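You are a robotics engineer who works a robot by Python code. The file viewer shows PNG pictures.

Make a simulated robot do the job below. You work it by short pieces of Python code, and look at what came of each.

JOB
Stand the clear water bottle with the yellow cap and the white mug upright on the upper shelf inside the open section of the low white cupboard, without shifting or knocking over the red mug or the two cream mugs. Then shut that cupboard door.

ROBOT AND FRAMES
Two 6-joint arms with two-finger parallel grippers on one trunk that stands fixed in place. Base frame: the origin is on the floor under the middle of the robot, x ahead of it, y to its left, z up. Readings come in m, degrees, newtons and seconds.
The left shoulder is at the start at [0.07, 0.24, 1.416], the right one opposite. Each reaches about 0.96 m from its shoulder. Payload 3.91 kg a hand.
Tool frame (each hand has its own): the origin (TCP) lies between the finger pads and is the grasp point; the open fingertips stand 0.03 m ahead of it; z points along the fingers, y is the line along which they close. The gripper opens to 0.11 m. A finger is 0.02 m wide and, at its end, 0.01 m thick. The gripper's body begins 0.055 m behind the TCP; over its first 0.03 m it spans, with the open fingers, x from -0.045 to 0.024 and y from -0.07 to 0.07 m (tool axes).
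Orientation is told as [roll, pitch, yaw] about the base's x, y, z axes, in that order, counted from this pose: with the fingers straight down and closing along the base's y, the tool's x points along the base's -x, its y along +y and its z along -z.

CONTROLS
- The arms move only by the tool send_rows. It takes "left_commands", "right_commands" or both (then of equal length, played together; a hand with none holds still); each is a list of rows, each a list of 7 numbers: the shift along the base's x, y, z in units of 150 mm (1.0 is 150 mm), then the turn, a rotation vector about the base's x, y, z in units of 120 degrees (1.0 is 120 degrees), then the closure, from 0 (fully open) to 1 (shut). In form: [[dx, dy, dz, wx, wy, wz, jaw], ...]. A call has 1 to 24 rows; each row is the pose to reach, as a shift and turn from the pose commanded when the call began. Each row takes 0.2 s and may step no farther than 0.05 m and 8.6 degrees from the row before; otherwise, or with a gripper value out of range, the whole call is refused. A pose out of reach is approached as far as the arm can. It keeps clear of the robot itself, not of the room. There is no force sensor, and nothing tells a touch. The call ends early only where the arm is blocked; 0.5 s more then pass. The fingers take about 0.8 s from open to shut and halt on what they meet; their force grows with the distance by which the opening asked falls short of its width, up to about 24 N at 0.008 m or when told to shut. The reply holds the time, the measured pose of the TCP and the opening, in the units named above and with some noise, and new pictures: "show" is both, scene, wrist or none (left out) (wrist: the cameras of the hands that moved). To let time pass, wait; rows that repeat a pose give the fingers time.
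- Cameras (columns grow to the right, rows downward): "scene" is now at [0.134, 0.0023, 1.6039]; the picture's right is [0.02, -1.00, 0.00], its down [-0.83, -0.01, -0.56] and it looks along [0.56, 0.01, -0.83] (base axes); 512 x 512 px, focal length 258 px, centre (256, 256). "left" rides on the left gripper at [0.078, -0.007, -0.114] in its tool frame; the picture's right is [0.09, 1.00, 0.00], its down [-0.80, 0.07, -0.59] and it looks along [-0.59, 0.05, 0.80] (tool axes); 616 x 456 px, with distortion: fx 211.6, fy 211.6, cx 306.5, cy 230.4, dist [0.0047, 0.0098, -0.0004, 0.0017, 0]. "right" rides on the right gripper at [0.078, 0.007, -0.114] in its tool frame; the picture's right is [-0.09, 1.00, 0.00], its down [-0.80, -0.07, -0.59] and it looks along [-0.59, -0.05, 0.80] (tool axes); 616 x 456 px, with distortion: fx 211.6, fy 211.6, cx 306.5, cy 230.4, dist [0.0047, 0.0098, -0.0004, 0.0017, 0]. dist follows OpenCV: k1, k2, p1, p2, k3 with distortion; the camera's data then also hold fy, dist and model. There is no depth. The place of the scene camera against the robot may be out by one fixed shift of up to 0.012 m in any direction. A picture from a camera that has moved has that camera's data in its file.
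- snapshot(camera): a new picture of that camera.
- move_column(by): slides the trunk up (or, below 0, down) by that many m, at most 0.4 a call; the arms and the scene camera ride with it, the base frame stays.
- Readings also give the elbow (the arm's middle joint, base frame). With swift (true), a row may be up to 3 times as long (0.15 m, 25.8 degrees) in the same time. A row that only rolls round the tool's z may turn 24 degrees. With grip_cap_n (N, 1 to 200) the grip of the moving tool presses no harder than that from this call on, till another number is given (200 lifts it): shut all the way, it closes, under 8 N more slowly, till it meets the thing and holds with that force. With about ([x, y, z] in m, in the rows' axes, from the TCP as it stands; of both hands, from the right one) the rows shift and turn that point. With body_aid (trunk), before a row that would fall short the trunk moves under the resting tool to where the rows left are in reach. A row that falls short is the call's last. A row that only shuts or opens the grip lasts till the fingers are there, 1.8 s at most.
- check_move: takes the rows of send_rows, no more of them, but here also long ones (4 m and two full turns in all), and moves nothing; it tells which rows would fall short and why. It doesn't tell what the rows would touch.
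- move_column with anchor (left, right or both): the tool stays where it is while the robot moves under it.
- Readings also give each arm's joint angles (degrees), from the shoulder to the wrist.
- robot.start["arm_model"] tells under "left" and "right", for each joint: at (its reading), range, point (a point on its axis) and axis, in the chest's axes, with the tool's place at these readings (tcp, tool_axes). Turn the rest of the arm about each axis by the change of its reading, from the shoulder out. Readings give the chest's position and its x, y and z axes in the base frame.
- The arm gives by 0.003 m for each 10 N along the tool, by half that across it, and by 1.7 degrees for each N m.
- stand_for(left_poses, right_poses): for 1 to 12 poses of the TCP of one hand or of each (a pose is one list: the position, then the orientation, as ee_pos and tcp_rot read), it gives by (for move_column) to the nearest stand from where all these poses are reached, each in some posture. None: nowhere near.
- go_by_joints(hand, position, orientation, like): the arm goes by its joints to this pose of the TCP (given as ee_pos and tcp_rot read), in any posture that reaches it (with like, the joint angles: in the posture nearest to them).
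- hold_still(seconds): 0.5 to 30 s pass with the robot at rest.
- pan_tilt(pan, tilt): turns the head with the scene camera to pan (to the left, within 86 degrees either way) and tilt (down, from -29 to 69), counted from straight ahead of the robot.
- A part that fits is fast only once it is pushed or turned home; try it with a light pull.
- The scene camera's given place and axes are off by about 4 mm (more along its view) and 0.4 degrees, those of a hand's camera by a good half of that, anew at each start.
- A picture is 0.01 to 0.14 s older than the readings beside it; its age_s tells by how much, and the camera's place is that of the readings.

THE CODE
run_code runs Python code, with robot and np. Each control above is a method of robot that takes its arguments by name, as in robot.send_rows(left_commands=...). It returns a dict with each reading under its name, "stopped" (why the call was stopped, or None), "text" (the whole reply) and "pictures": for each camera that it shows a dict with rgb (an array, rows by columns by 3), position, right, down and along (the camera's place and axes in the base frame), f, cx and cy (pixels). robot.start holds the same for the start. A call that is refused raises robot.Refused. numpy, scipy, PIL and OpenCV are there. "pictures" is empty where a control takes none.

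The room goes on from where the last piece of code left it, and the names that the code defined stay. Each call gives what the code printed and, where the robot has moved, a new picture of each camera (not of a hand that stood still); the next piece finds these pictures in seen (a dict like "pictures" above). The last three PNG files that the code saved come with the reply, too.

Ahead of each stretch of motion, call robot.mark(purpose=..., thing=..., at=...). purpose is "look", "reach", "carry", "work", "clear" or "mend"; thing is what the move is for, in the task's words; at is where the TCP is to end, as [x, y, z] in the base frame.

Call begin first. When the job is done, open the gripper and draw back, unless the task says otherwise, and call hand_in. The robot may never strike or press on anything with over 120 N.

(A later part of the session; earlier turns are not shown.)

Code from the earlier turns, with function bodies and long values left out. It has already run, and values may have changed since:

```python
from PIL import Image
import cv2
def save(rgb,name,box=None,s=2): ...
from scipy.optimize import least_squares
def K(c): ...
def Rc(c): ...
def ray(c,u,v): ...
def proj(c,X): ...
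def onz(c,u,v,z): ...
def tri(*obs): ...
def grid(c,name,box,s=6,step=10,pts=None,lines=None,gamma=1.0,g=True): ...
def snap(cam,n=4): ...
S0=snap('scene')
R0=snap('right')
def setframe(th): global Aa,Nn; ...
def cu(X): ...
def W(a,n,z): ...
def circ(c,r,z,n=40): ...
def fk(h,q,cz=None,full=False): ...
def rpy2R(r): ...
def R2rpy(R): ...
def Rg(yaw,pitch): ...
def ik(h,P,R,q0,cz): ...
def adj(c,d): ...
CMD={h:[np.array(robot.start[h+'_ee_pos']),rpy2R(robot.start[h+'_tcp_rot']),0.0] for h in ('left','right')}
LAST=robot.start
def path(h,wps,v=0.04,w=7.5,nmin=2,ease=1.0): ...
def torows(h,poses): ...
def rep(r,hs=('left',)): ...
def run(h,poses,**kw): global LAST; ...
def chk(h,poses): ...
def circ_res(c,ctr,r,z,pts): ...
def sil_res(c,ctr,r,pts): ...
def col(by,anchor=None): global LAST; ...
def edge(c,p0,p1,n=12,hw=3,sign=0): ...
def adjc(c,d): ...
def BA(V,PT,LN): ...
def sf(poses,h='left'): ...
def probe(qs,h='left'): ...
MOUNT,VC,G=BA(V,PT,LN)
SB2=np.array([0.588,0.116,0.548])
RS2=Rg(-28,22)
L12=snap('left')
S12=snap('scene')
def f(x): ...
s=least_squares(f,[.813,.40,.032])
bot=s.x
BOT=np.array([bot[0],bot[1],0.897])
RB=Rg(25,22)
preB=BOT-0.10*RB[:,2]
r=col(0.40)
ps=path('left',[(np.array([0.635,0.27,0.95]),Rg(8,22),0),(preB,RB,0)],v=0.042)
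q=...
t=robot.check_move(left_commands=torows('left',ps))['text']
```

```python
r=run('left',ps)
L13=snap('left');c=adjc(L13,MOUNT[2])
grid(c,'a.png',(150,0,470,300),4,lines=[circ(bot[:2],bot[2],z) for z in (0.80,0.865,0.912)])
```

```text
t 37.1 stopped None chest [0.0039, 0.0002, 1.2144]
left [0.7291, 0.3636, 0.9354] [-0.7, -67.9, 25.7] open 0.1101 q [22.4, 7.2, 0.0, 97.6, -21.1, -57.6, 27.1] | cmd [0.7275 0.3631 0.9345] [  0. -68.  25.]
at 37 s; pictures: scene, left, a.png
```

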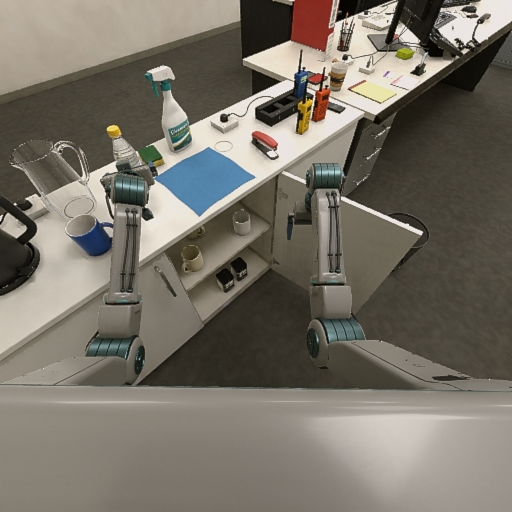

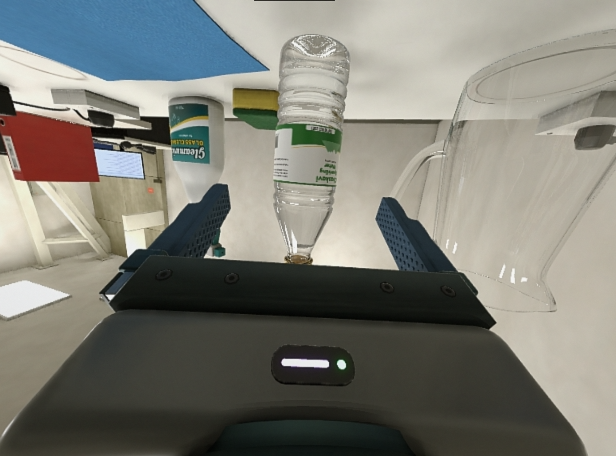

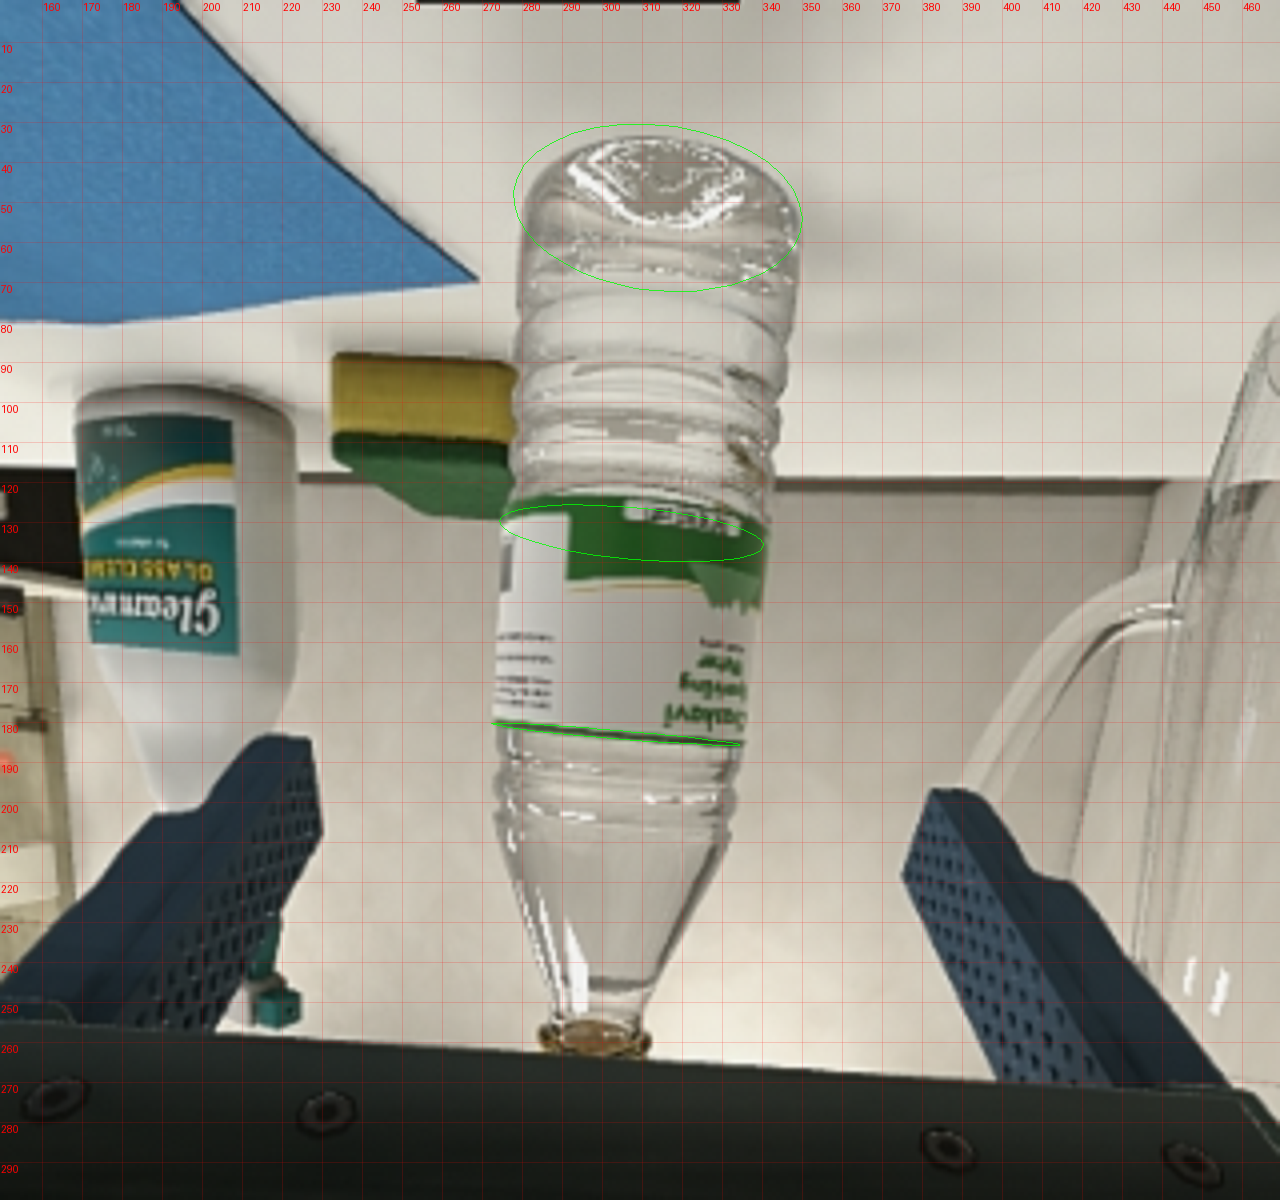

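```python
BOT=np.array([bot[0]-0.001,bot[1]+0.0003,0.897])
ps=path('left',[(BOT,RB,0.12)],v=0.025)
robot.mark(purpose='reach',thing='clear water bottle with the yellow cap',at=BOT.tolist())
r=run('left',ps)
L14=snap('left',2)
assert np.linalg.norm(np.array(r['left_ee_pos'])[:2]-bot[:2])<0.005
r=run('left',[(BOT,RB,1.0)])
GRASP_B=np.array(r['left_ee_pos']);L15=snap('left',2)
Image.fromarray(np.hstack([L14['rgb'],L15['rgb']])).save('a.png')
```

```text
t 38.9 stopped None chest [0.0041, 0.0003, 1.2144]
left [0.8095, 0.4023, 0.8992] [-0.8, -67.8, 25.9] open 0.0969 q [31.8, 9.7, 0.0, 75.7, -21.2, -45.5, 31.1] | cmd [0.8105 0.4025 0.897 ] [ -0. -68.  25.]
t 40.2 stopped None chest [0.0041, 0.0006, 1.2144]
left [0.8096, 0.4021, 0.8992] [-0.2, -67.8, 25.5] open 0.0622 q [31.9, 9.6, 0.0, 75.7, -21.5, -45.6, 31.0] | cmd [0.8105 0.4025 0.897 ] [  0. -68.  25.]
at 40 s; pictures: scene, left, a.png
```

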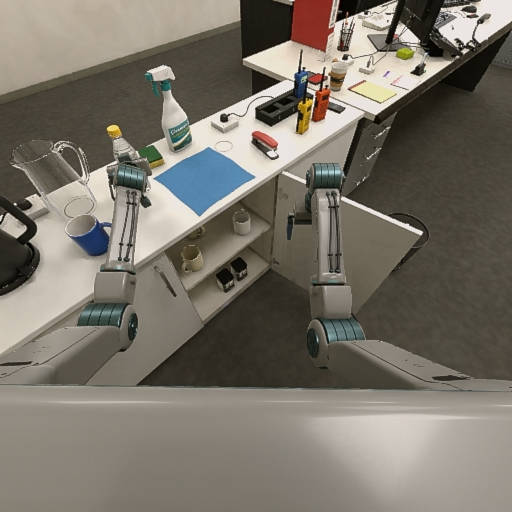

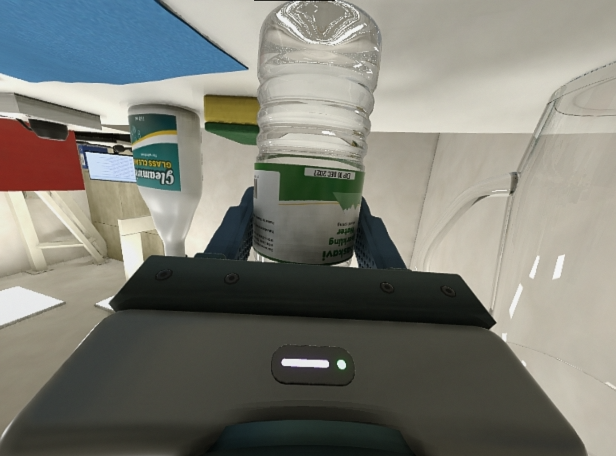

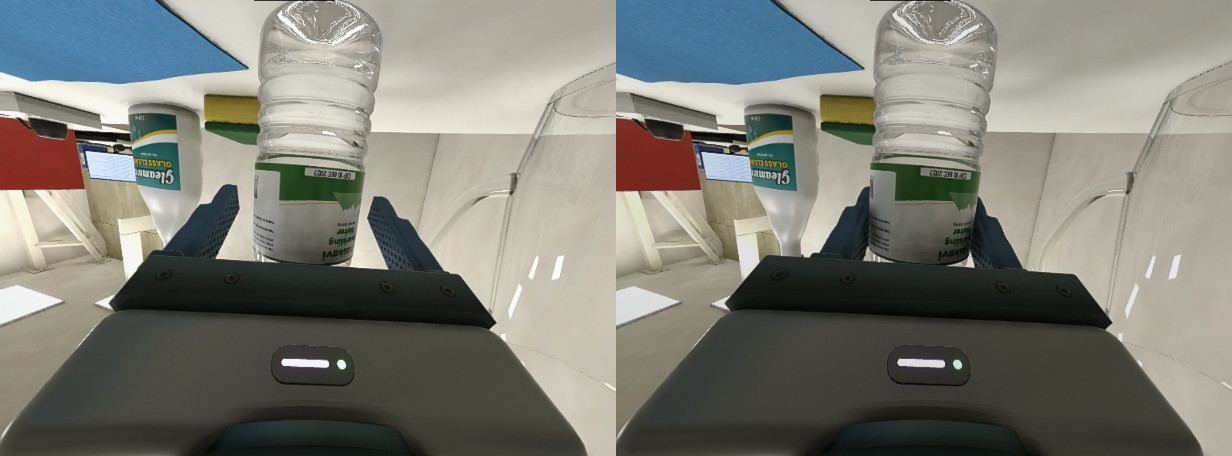

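```python
SB3=np.array([0.595,0.12,0.935]);RS3=Rg(-27,22)
ps=path('left',[(BOT+[-0.008,-0.008,0.03],RB,1),(np.array([0.70,0.27,0.935]),Rg(2,22),1),(SB3,RS3,1)],v=0.038)
t=robot.check_move(left_commands=torows('left',ps))['text'];print(len(ps),t)
assert 'every row' in t
robot.mark(purpose='carry',thing='clear water bottle with the yellow cap',at=SB3.tolist())
r=run('left',ps)
L16=snap('left',2)
Image.fromarray(np.hstack([L15['rgb'],L16['rgb']])).save('a.png')
```

```text
13 every row is in reach
t 43.8 stopped None chest [0.004, -0.0003, 1.2144]
left [0.5959, 0.1188, 0.9361] [-0.4, -67.7, -26.6] open 0.0622 q [6.2, -9.7, 0.0, 120.1, 21.7, -65.8, -29.0] | cmd [0.595 0.12  0.935] [  0. -68. -27.]
at 44 s; pictures: scene, left, a.png
```

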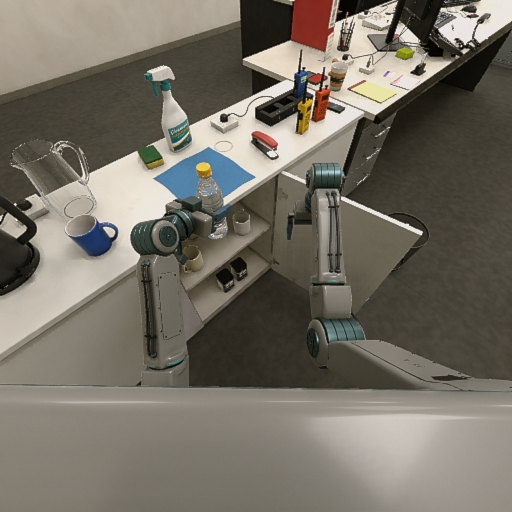

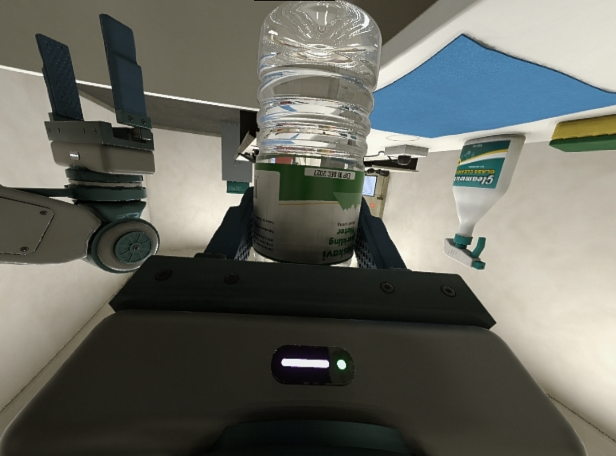

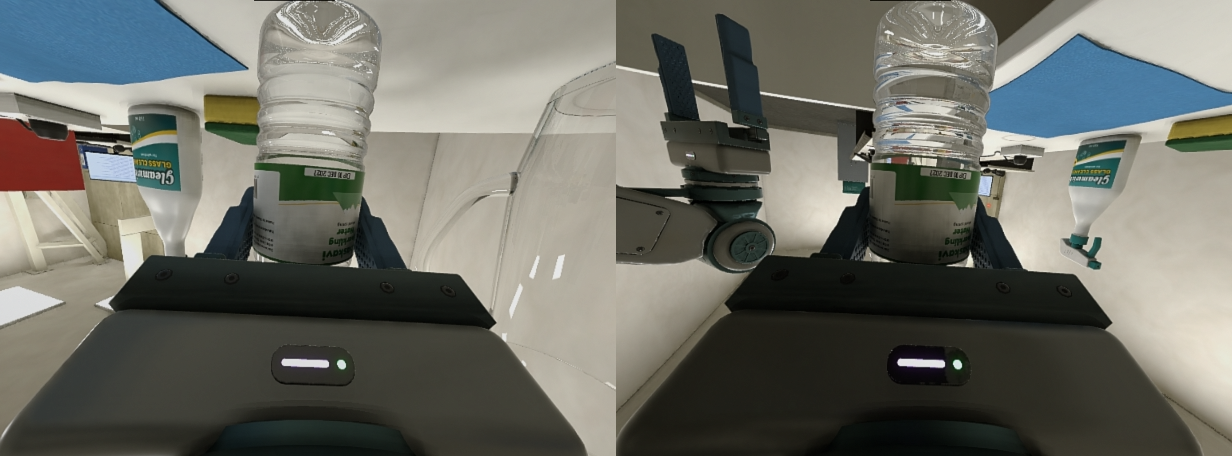

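```python
BP=np.array([0.840,0.172,0.5325]);RBP=Rg(20,22)
robot.mark(purpose='carry',thing='clear water bottle with the yellow cap',at=BP.tolist())
r=col(-0.37)
CMD['left'][0]=np.array(r['left_ee_pos'])
ps=path('left',[(np.array([0.715,0.119,0.563]),Rg(-17,22),1),(np.array([0.79,0.142,0.559]),Rg(4,22),1),(BP+[-0.003,-0.001,0.018],RBP,1)],v=0.032,w=6)
ps+=[(BP+[0,0,d],RBP,1) for d in (0.011,0.006,0.003)]
def clear(P,R,op):
    pts=[]
    for z in np.linspace(-0.11,-0.055,5):
        for x in (-0.024,0.024):
            for y in (-0.07,0.07): pts.append([x,y,z])
    for z in np.linspace(-0.055,0.03,6):
        for sg in (-1,1):
            for x in (-0.01,0.01): pts.append([x,sg*(op/2+(0.012 if z>0 else 0.02)),z])
    for y in (-0.03,0.02): pts.append([0.095,y,-0.114])
    X=P+np.array(pts)@R.T;out=[]
    for cx,cy,rr,top in [(0.728,0.281,0.044,0.533),(0.907,0.323,0.044,0.533),(0.90,0.26,0.01,0.52),(0.933,0.080,0.04,0.529)]:
        dh=np.maximum(np.hypot(X[:,0]-cx,X[:,1]-cy)-rr,0);dv=np.maximum(X[:,2]-top,0);out.append(min(np.hypot(dh,dv).min(),np.hypot(P[0]-cx,P[1]-cy)-rr-0.032))
    return np.round(out,3)
q=LAST['left_joint angles']
for P,R,j in ps:
    q,e,a=ik('left',P,R,q,r['chest position'][2]);print(P.round(3),q.round(0),round(e,4),clear(P,R,0.064))
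print(clear(BP,RBP,0.092))
t=robot.check_move(left_commands=torows('left',ps))['text'];print(len(ps),t)
S17=snap('scene',2);grid(S17,'b.png',(110,80,310,260),5,gamma=0.7,g=False)
```

```text
t 48.9 stopped None chest [0.0033, 0.0001, 0.8488]
left [0.594, 0.1204, 0.5662] [-0.3, -67.7, -26.7] open 0.0622 q [5.9, -9.4, 0.0, 119.6, 22.1, -65.0, -29.2] | cmd [0.595  0.12   0.5694] [  0. -68. -27.]
right [0.6139, -0.1519, 0.4487] [-0.1, 0.1, 0.1] open 0.1098 q [28.2, -11.2, 0.0, 87.0, -10.9, -115.2, 0.6] | cmd [ 0.6128 -0.1528  0.4508] [0.  0.  0.1]
[0.603 0.12  0.566] [  7.  -9.   0. 118.  22. -64. -29.] 0.0 [0.113 0.27  0.268 0.252]
[0.625 0.12  0.566] [ 10.  -9.   0. 114.  21. -63. -28.] 0.0 [0.101 0.252 0.249 0.232]
[0.655 0.119 0.565] [ 13.  -9.   0. 110.  19. -60. -27.] 0.0 [0.085 0.228 0.222 0.204]
[0.684 0.119 0.564] [ 16. -10.   0. 105.  15. -58. -24.] 0.0 [0.069 0.207 0.198 0.178]
[0.71  0.119 0.563] [ 19. -11.   0. 101.  11. -55. -21.] 0.0 [0.058 0.188 0.177 0.154]
[0.733 0.121 0.562] [ 21. -12.   0.  97.   6. -52. -17.] 0.0 [0.051 0.172 0.159 0.132]
[0.753 0.126 0.561] [ 24. -13.   0.  93.  -2. -49. -10.] 0.0 [0.045 0.154 0.14  0.113]
[0.772 0.134 0.56 ] [ 26. -13.   0.  89. -11. -47.  -2.] 0.0 [0.041 0.136 0.122 0.096]
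[0.79  0.142 0.559] [ 28. -14.   0.  84. -20. -45.   7.] 0.0 [0.038 0.12  0.105 0.075]
[0.808 0.151 0.557] [ 31. -14.   0.  80. -29. -44.  17.] 0.0 [0.036 0.103 0.089 0.059]
[0.823 0.161 0.554] [ 34. -14.   0.  74. -37. -45.  26.] 0.0 [0.033 0.087 0.073 0.047]
[0.833 0.168 0.551] [ 36. -14.   0.  71. -43. -45.  32.] 0.0 [0.032 0.076 0.062 0.043]
[0.837 0.171 0.55 ] [ 36. -13.   0.  69. -45. -45.  35.] 0.0 [0.031 0.072 0.058 0.042]
[0.84  0.172 0.544] [ 37. -13.   0.  68. -45. -44.  36.] 0.0 [0.029 0.068 0.052 0.04 ]
[0.84  0.172 0.538] [ 36. -13.   0.  67. -46. -44.  37.] 0.0 [0.027 0.068 0.051 0.039]
[0.84  0.172 0.536] [ 36. -13.   0.  67. -46. -44.  37.] 0.0 [0.027 0.068 0.05  0.038]
[0.027 0.059 0.046 0.025]
16 left hand would fall short: row 8 (row 8: the arm would meet the robot's body; short by 0.017 m and 5.0 degrees; another posture of the arm reaches the last pose; with body_aid the robot looks for a place from which the rows are in reach)
at 49 s; pictures: scene, right, left, b.png
```

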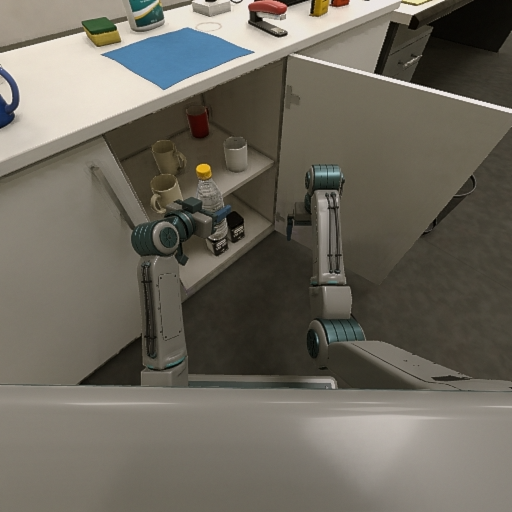

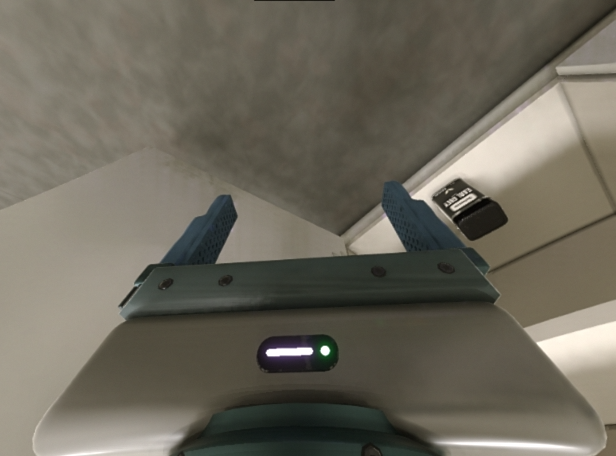

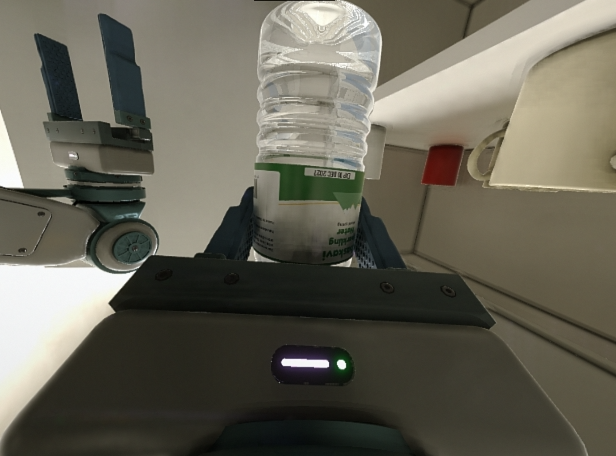

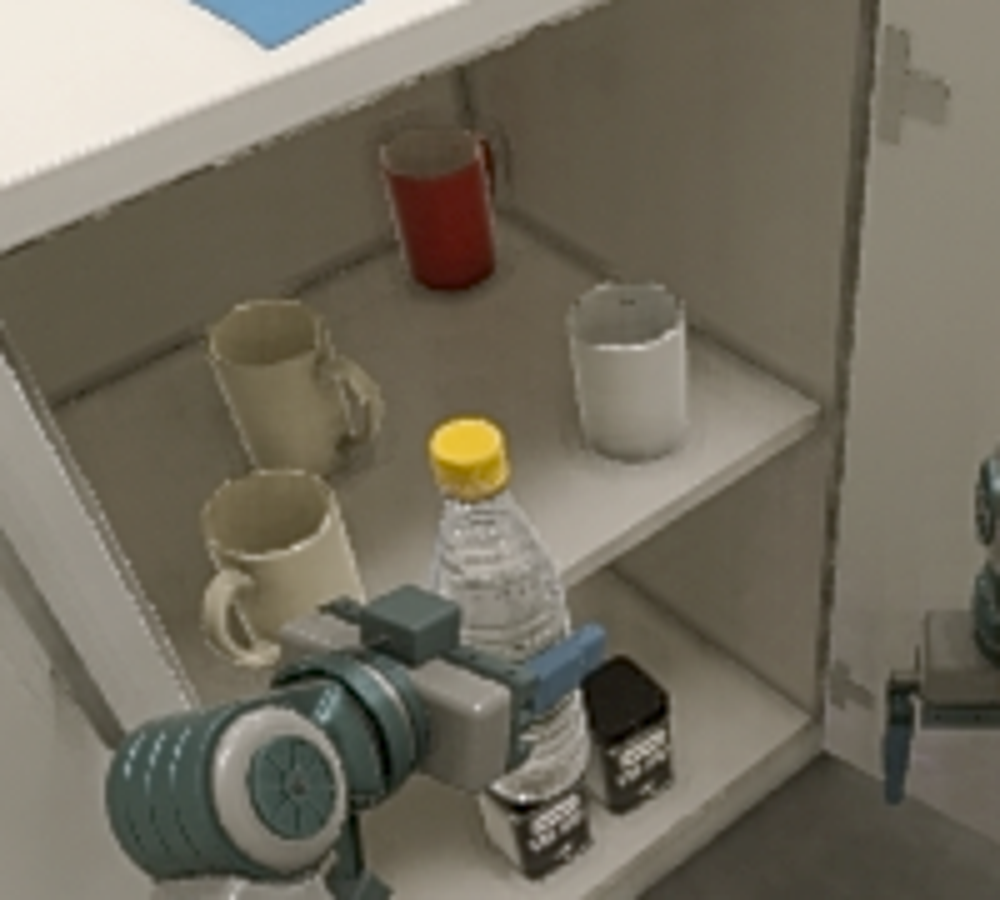

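```python
ps=path('left',[(np.array([0.72,0.122,0.563]),Rg(-18,22),1),(np.array([0.80,0.146,0.559]),Rg(2,22),1),(BP+[-0.002,-0.001,0.018],RBP,1)],v=0.032,w=6)
ps+=[(BP+[0,0,d],RBP,1) for d in (0.011,0.006,0.003)]
print(np.min([clear(P,R,0.064) for P,R,j in ps],0))
t=robot.check_move(left_commands=torows('left',ps))['text'];print(len(ps),t)
assert 'every row' in t
r=run('left',ps)
L18=snap('left');S18=snap('scene',2)
a=np.hstack([L15['rgb'][0:290,190:450],L18['rgb'][0:290,190:450]]);save((255*(a/255.)**0.8).astype(np.uint8),'a.png',None,2.8)
grid(S18,'b.png',(110,80,310,260),5,gamma=0.7,g=False)
print(L15['position'],L18['position'])
```

```text
[0.027 0.068 0.05  0.038]
17 every row is in reach
t 53.2 stopped None chest [0.0044, 0.0001, 0.8487]
left [0.8405, 0.1697, 0.5338] [-0.3, -67.7, 20.2] open 0.0622 q [36.2, -13.2, 0.0, 67.9, -45.2, -44.0, 36.2] | cmd [0.84   0.172  0.5355] [ -0. -68.  20.]
[0.691  0.3384 0.8684] [0.715  0.119  0.5053]
at 53 s; pictures: scene, left, a.png, b.png
```

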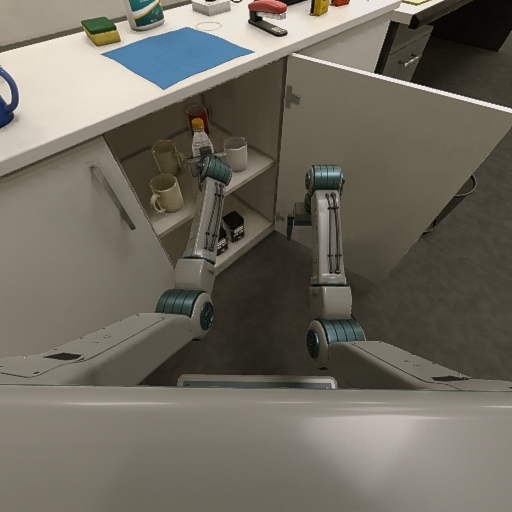

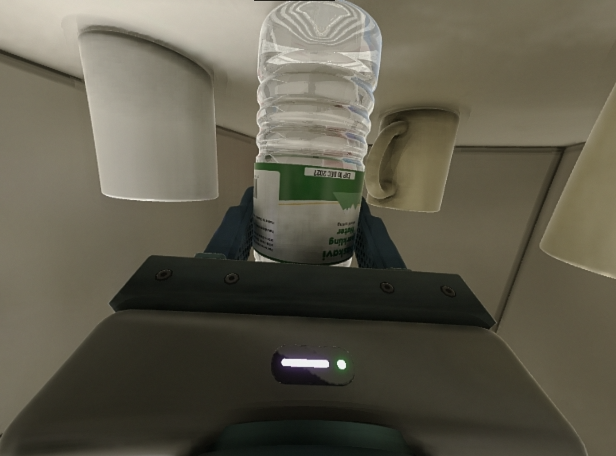

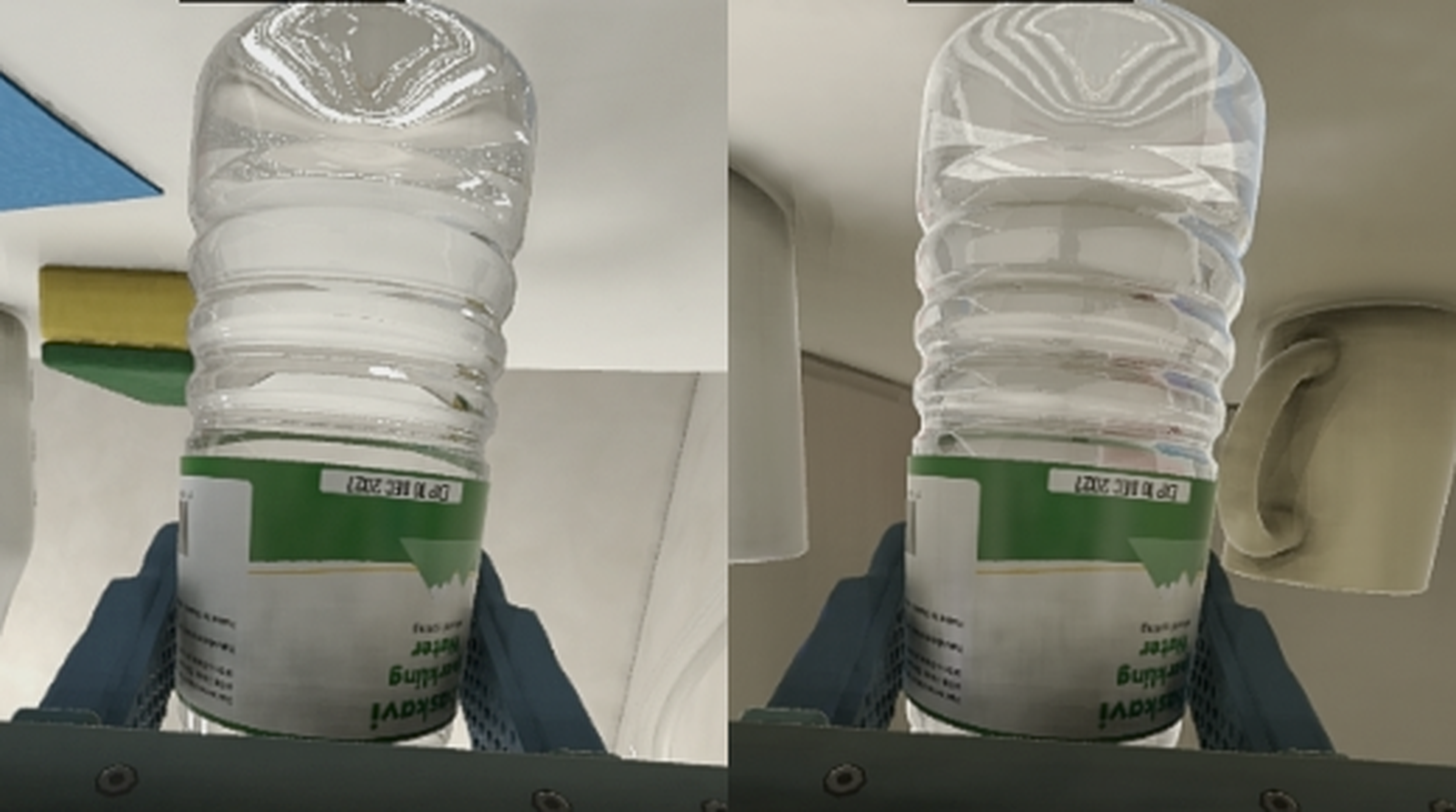

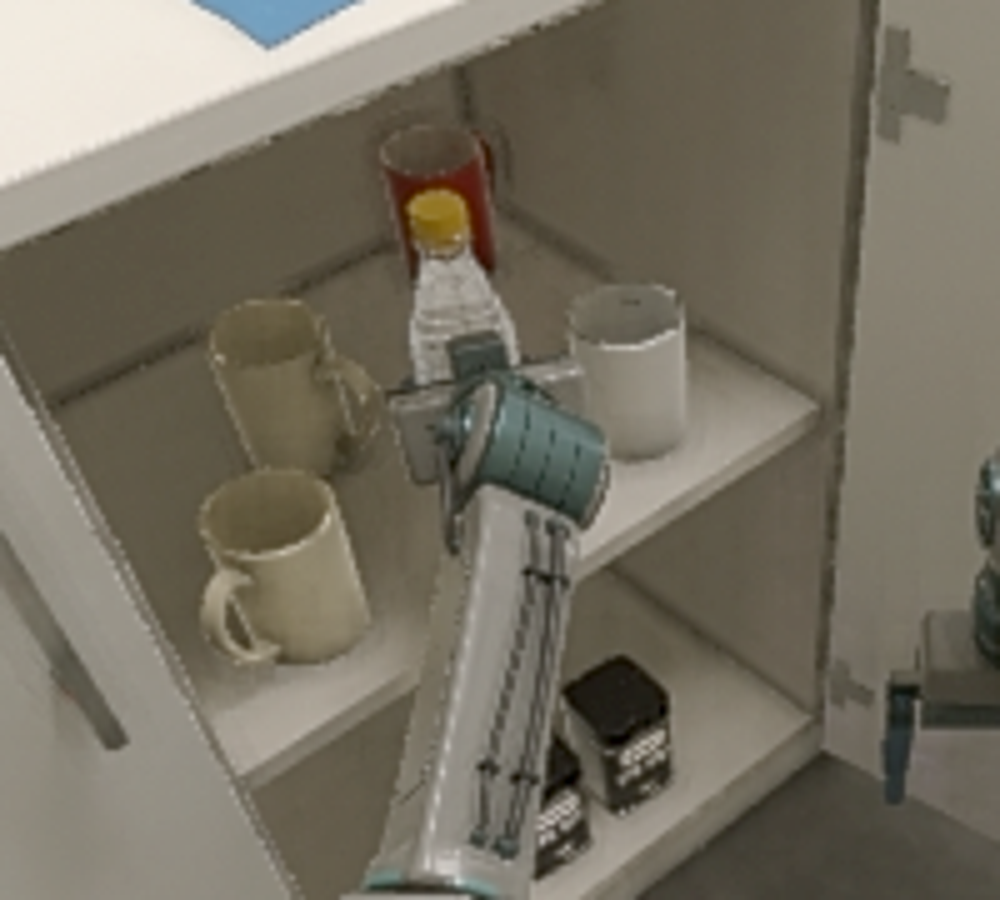

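```python
BP2=BP+[0,0,-0.0005]
robot.mark(purpose='carry',thing='clear water bottle with the yellow cap',at=BP2.tolist())
r=run('left',[(BP2+[0,0,0.0015],RBP,1),(BP2,RBP,1)])
L19=snap('left',2);print(L19['position'])
robot.mark(purpose='clear',thing='clear water bottle with the yellow cap',at=BP2.tolist())
r=run('left',[(BP2,RBP,0.17)])
L20=snap('left',2);print(L20['position'])
a=np.hstack([c['rgb'][0:290,190:450] for c in (L18,L19,L20)]);save((255*(a/255.)**0.8).astype(np.uint8),'a.png',None,2)
```

```text
t 53.9 stopped None chest [0.0043, 0.0001, 0.8487]
left [0.841, 0.1713, 0.5318] [-0.4, -67.7, 20.4] open 0.0622 q [36.1, -13.1, 0.0, 67.5, -45.4, -43.7, 36.6] | cmd [0.84  0.172 0.532] [ -0. -68.  20.]
[0.7156 0.119  0.5028]
t 55.6 stopped None chest [0.0043, 0.0002, 0.8496]
left [0.84, 0.1713, 0.5317] [-0.3, -67.7, 20.2] open 0.0911 q [36.2, -13.1, 0.0, 67.2, -45.5, -43.6, 36.8] | cmd [0.84  0.172 0.532] [ -0. -68.  20.]
[0.717  0.1182 0.5013]
at 56 s; pictures: scene, left, a.png
```

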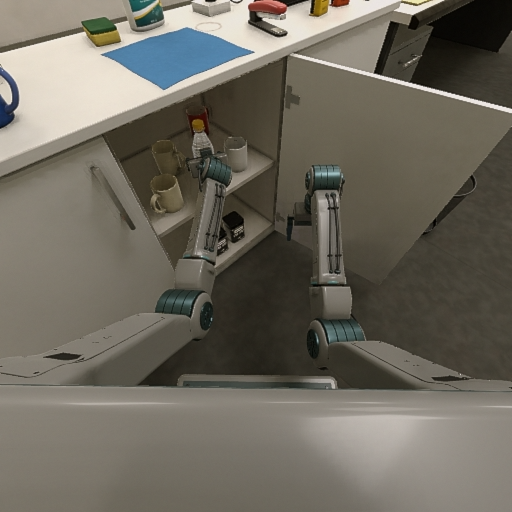

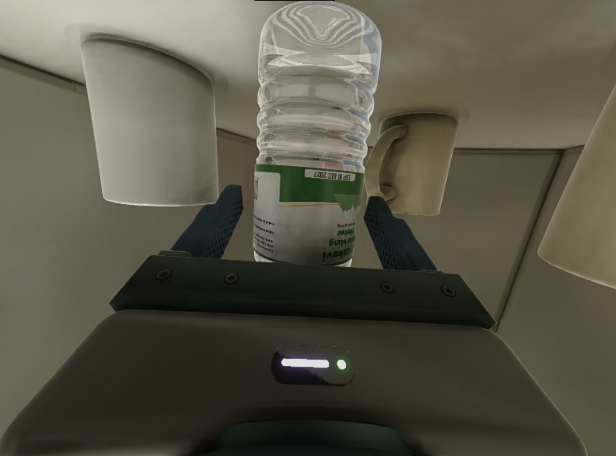

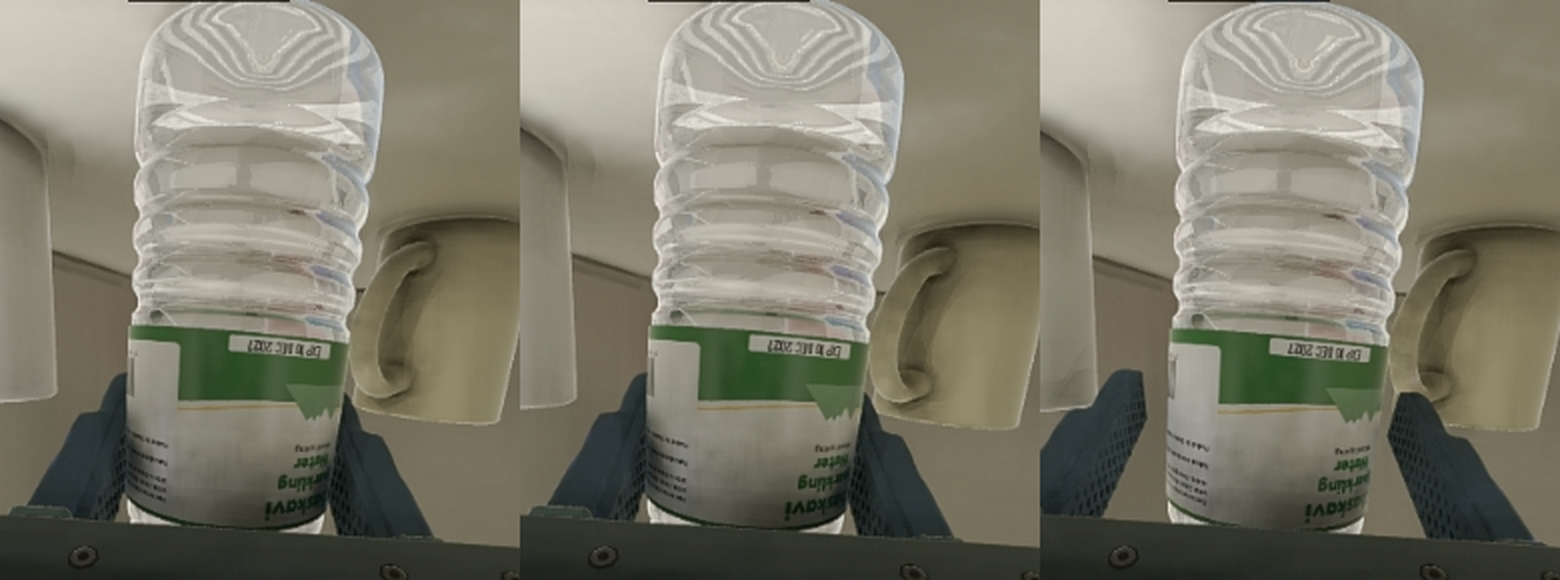

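```python
bc=np.array([0.8415,0.172,0]);J=0.17
def back(d,y,z): return (bc-d*np.array([np.cos(np.radians(y)),np.sin(np.radians(y)),0])+[0,0,z],Rg(y,22),J)
PK=np.array([0.485,0.165,0.59])
ps=path('left',[back(0.04,13,0.553),back(0.08,4,0.575),(np.array([0.64,0.148,0.588]),Rg(-14,22),J),(PK,Rg(-22,22),J)],v=0.04,w=6)
q=LAST['left_joint angles']
for P,R,j in ps:
    q,e,a=ik('left',P,R,q,LAST['chest position'][2]);loc=R.T@(bc+[0,0,P[2]]-P)
    cs=cu(P+np.array([[0,0.058,0.03],[0,0.07,-0.055],[0,0.07,-0.11]])@R.T)
    print(P.round(3),q.round(0),round(e,4),clear(P,R,0.092),'bottle lateral',loc[1].round(3),'ahead',loc[2].round(3),cs[:,:2].round(3).tolist())
t=robot.check_move(left_commands=torows('left',ps))['text'];print(len(ps),t)
S20=snap('scene',3);SA=adjc(S20,MOUNT[0]);R20=snap('right',2)
print('left handle',tri((SA,94.5,167),(VC['S5'],139.5,241),(VC['S0'],173,295)),tri((SA,133.5,228.5),(VC['S5'],163.7,277.5),(VC['S0'],187.5,316.5)))
```

```text
[0.832 0.169 0.536] [ 35. -13.   0.  69. -44. -43.  34.] 0.0 [0.025 0.065 0.054 0.029] bottle lateral -0.0 ahead 0.009 [[0.427, 0.76], [0.381, 0.695], [0.359, 0.649]]
[0.813 0.164 0.547] [ 32. -14.   0.  76. -37. -44.  26.] 0.0 [0.025 0.08  0.073 0.045] bottle lateral 0.0 ahead 0.027 [[0.421, 0.745], [0.371, 0.683], [0.346, 0.639]]
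[0.788 0.164 0.562] [ 28. -13.   0.  85. -27. -47.  14.] 0.0 [0.031 0.097 0.095 0.075] bottle lateral -0.001 ahead 0.05 [[0.408, 0.731], [0.353, 0.673], [0.324, 0.631]]
[0.764 0.166 0.574] [ 25. -12.   0.  92. -17. -50.   5.] 0.0 [0.035 0.114 0.116 0.106] bottle lateral -0.0 ahead 0.072 [[0.395, 0.718], [0.334, 0.666], [0.301, 0.627]]
[0.733 0.163 0.58 ] [ 22. -11.   0.  99.  -8. -53.  -4.] 0.0 [0.036 0.138 0.142 0.14 ] bottle lateral 0.011 ahead 0.1 [[0.381, 0.696], [0.316, 0.65], [0.279, 0.615]]
[0.697 0.156 0.585] [ 18. -11.   0. 106.  -1. -56. -11.] 0.0 [0.041 0.169 0.174 0.176] bottle lateral 0.034 ahead 0.131 [[0.367, 0.667], [0.298, 0.628], [0.257, 0.596]]
[0.659 0.149 0.587] [ 14. -11.   0. 112.   6. -60. -16.] 0.0 [0.054 0.202 0.207 0.21 ] bottle lateral 0.061 ahead 0.161 [[0.351, 0.636], [0.278, 0.604], [0.235, 0.576]]
[0.623 0.148 0.588] [ 10. -10.   0. 118.  10. -63. -19.] 0.0 [0.071 0.232 0.239 0.245] bottle lateral 0.081 ahead 0.189 [[0.33, 0.611], [0.255, 0.582], [0.211, 0.556]]
[0.588 0.15  0.589] [  6.  -9.   0. 124.  13. -65. -21.] 0.0 [0.093 0.262 0.271 0.28 ] bottle lateral 0.099 ahead 0.218 [[0.306, 0.586], [0.231, 0.561], [0.186, 0.538]]
[0.552 0.153 0.59 ] [  1.  -8.   0. 129.  17. -67. -22.] 0.0 [0.118 0.292 0.303 0.316] bottle lateral 0.118 ahead 0.246 [[0.281, 0.563], [0.205, 0.541], [0.159, 0.519]]
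[0.517 0.158 0.59 ] [ -3.  -6.   0. 134.  19. -67. -22.] 0.0 [0.145 0.321 0.335 0.35 ] bottle lateral 0.132 ahead 0.275 [[0.255, 0.542], [0.178, 0.522], [0.131, 0.501]]
[0.494 0.163 0.59 ] [ -6.  -4.   0. 137.  21. -67. -21.] 0.0 [0.164 0.341 0.356 0.372] bottle lateral 0.138 ahead 0.296 [[0.236, 0.529], [0.158, 0.509], [0.111, 0.489]]
[0.485 0.165 0.59 ] [ -7.  -4.   0. 138.  21. -67. -21.] 0.0 [0.171 0.349 0.364 0.381] bottle lateral 0.14 ahead 0.304 [[0.228, 0.525], [0.151, 0.505], [0.104, 0.484]]
13 every row is in reach
left handle (array([0.5426, 0.3163, 0.7262]), [[-1.5, 0.2], [0.5, 0.3], [0.4, -0.4]]) (array([0.5141, 0.2916, 0.5769]), [[-0.5, 0.1], [0.1, 0.2], [0.2, -0.2]])
at 56 s; pictures: scene
```

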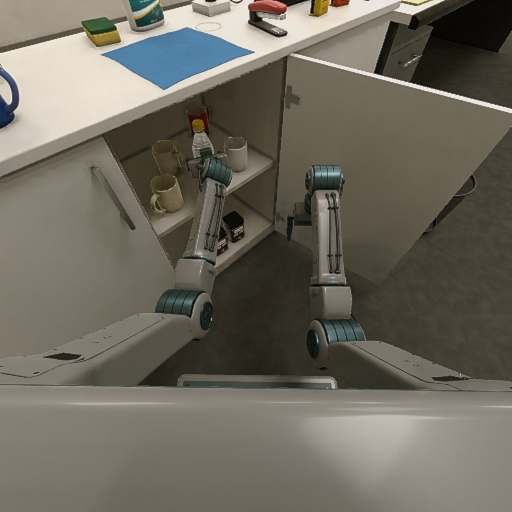

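```python
robot.mark(purpose='clear',thing='clear water bottle with the yellow cap',at=PK.tolist())
r=run('left',ps)
S21=snap('scene');L21=snap('left',2);SA=adjc(S21,MOUNT[0])
grid(SA,'a.png',(110,60,310,260),5.5,gamma=0.7,g=False,lines=[circ([0.728,0.281],0.043,0.532),circ([0.9067,0.323],0.043,0.531)])
grid(SA,'b.png',(262,30,512,150),5.5)
```

```text
t 58.7 stopped None chest [0.0012, 0.0005, 0.8486]
left [0.4863, 0.1641, 0.5909] [0.0, -67.7, -22.1] open 0.0911 q [-7.1, -3.8, 0.0, 138.5, 20.9, -67.9, -20.8] | cmd [0.485 0.165 0.59 ] [ -0. -68. -22.]
at 59 s; pictures: scene, left, a.png, b.png
```

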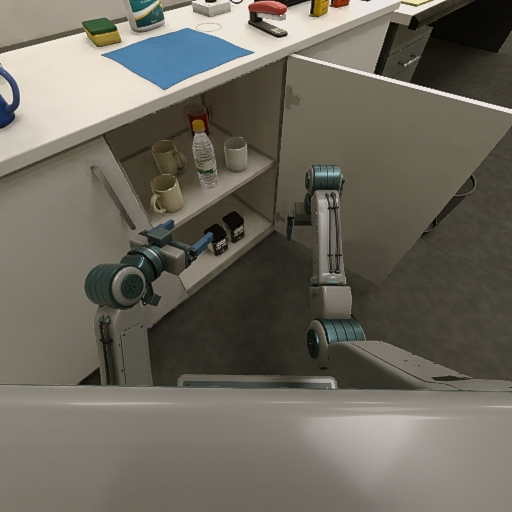

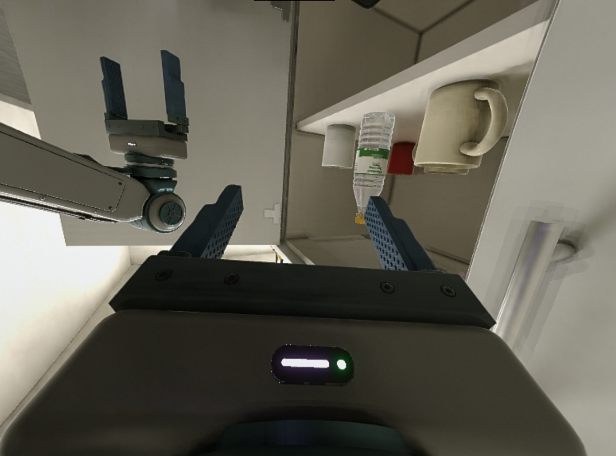

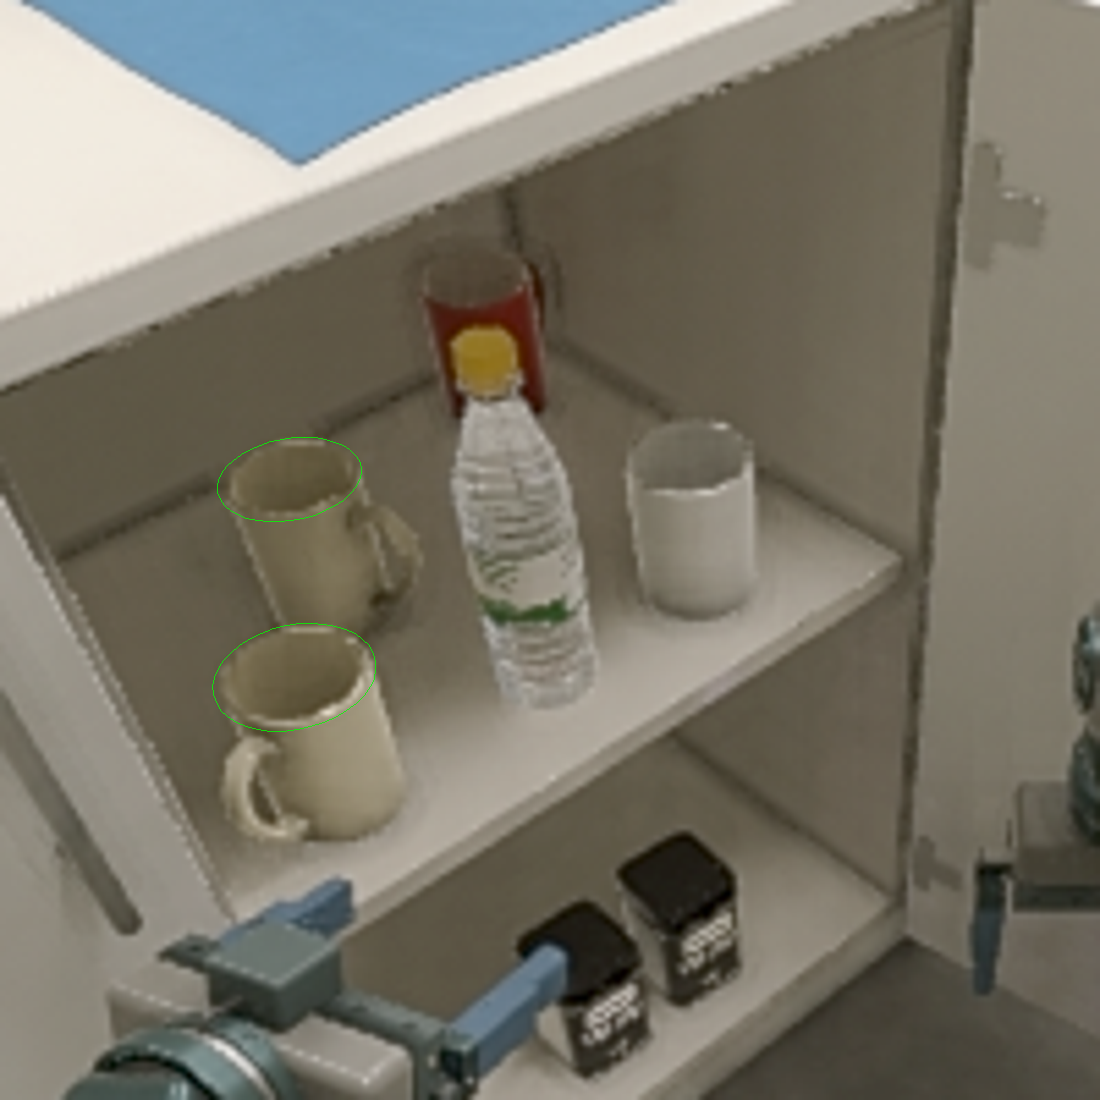

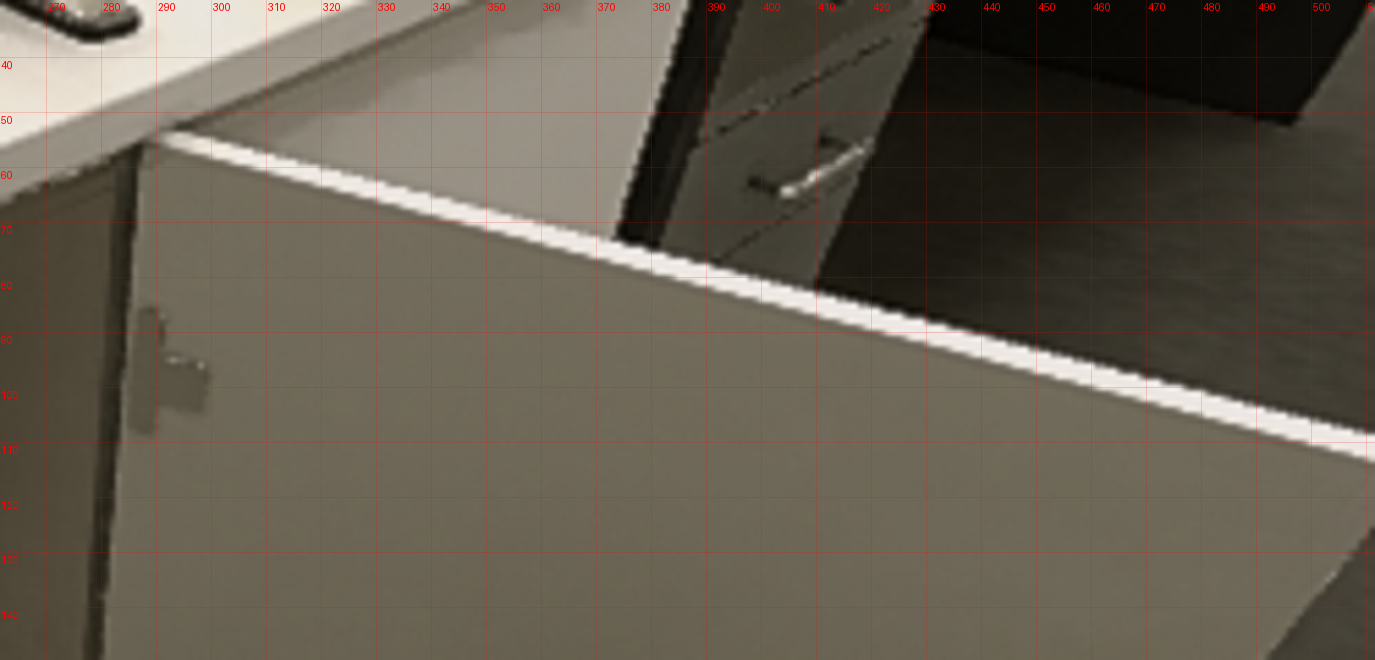

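```python
cs={'S21':SA,'S5':VC['S5'],'S0':VC['S0'],'R0':VC['R0'],'L0':VC['L0'],'L21':adjc(L21,MOUNT[2]),'L4':VC['L4']}
IN=[('S21',edge(SA,(298,57.5),(508,112.5),hw=2,sign=-1)),('R0',edge(R0,(106,168),(200,210),hw=2,sign=1)),('R0',edge(R0,(240,226),(305,254),hw=2,sign=1)),('S0',edge(S0,(345,245.3),(390,267.7),hw=1.5,sign=-1)),('L21',edge(L21,(70,245.5),(128,245.5),hw=3))]
OUT=[('S21',edge(SA,(298,54.5),(508,108),hw=2,sign=1)),('R0',edge(R0,(106,176.5),(195,214),hw=2,sign=-1)),('R0',edge(R0,(240,232),(295,255.5),hw=2,sign=-1)),('S0',edge(S0,(345,240.5),(390,263),hw=1.5,sign=1))]
def f(x):
    ph,o1,o2,z=x;d=np.array([np.cos(ph),np.sin(ph),0]);m=np.array([-d[1],d[0],0]);r=[]
    for Ls,o in ((IN,o1),(OUT,o2)):
        for k,e in Ls:
            c=cs[k];mc=Rc(c)@np.cross(o*m+[0,0,z]-c['position'],d);mc/=np.linalg.norm(mc[:2])
            un=cv2.undistortPoints(np.array(e,float)[:,None,:],K(c),np.array(c.get('dist',np.zeros(5)),float))[:,0];r+=list((un@mc[:2]+mc[2])*c['f'])
    return np.array(r)
s=least_squares(f,[np.radians(-125),0.80,0.82,0.775],loss='soft_l1');ph,o1,o2,ZD=s.x;print(np.degrees(ph),o1,o2,ZD,s.fun.reshape(-1,12).mean(1).round(1))
d0=np.array([np.cos(ph),np.sin(ph),0]);m0=np.array([-d0[1],d0[0],0])
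print('free corner',onz(cs['R0'],101,166,ZD),onz(cs['R0'],101,174.7,ZD),'hinge end',cu(onz(SA,290,55.3,ZD)),cu(onz(SA,293,53,ZD)))
for n in (0.60,0.605,0.61,0.62):
    for o in (o1,o2):
        a=(o-n*(Nn@m0))/(Aa@m0);print(n,round(a,4),end='; ')
    print()
# face of the shut left door: lower corner and edge seen from several views
grid(cs['L21'],'a.png',(420,0,616,340),4,gamma=0.8,lines=[[W(0.205,n,0.45),W(0.205,n,0.76)] for n in (0.603,0.621)])
grid(cs['R0'],'b.png',(400,0,616,120),6,gamma=0.8,lines=[[W(0.205,n,0.08),W(0.205,n,0.76)] for n in (0.603,0.621)])
```

```text
-124.78001502783198 0.8108465510900907 0.829516702453349 0.7746225388659478 [-0.5  0.2  0.2  0.3  1.  -0.6  0.2 -0.1  0.1]
free corner [ 0.6346 -0.5078  0.7746] [ 0.6492 -0.5182  0.7746] hinge end [0.7151 0.6061 0.7746] [0.7319 0.6106 0.7746]
0.6 0.7144; 0.6 0.7334; 
0.605 0.7135; 0.605 0.7325; 
0.61 0.7126; 0.61 0.7316; 
0.62 0.7108; 0.62 0.7297;
at 59 s; pictures: a.png, b.png
```

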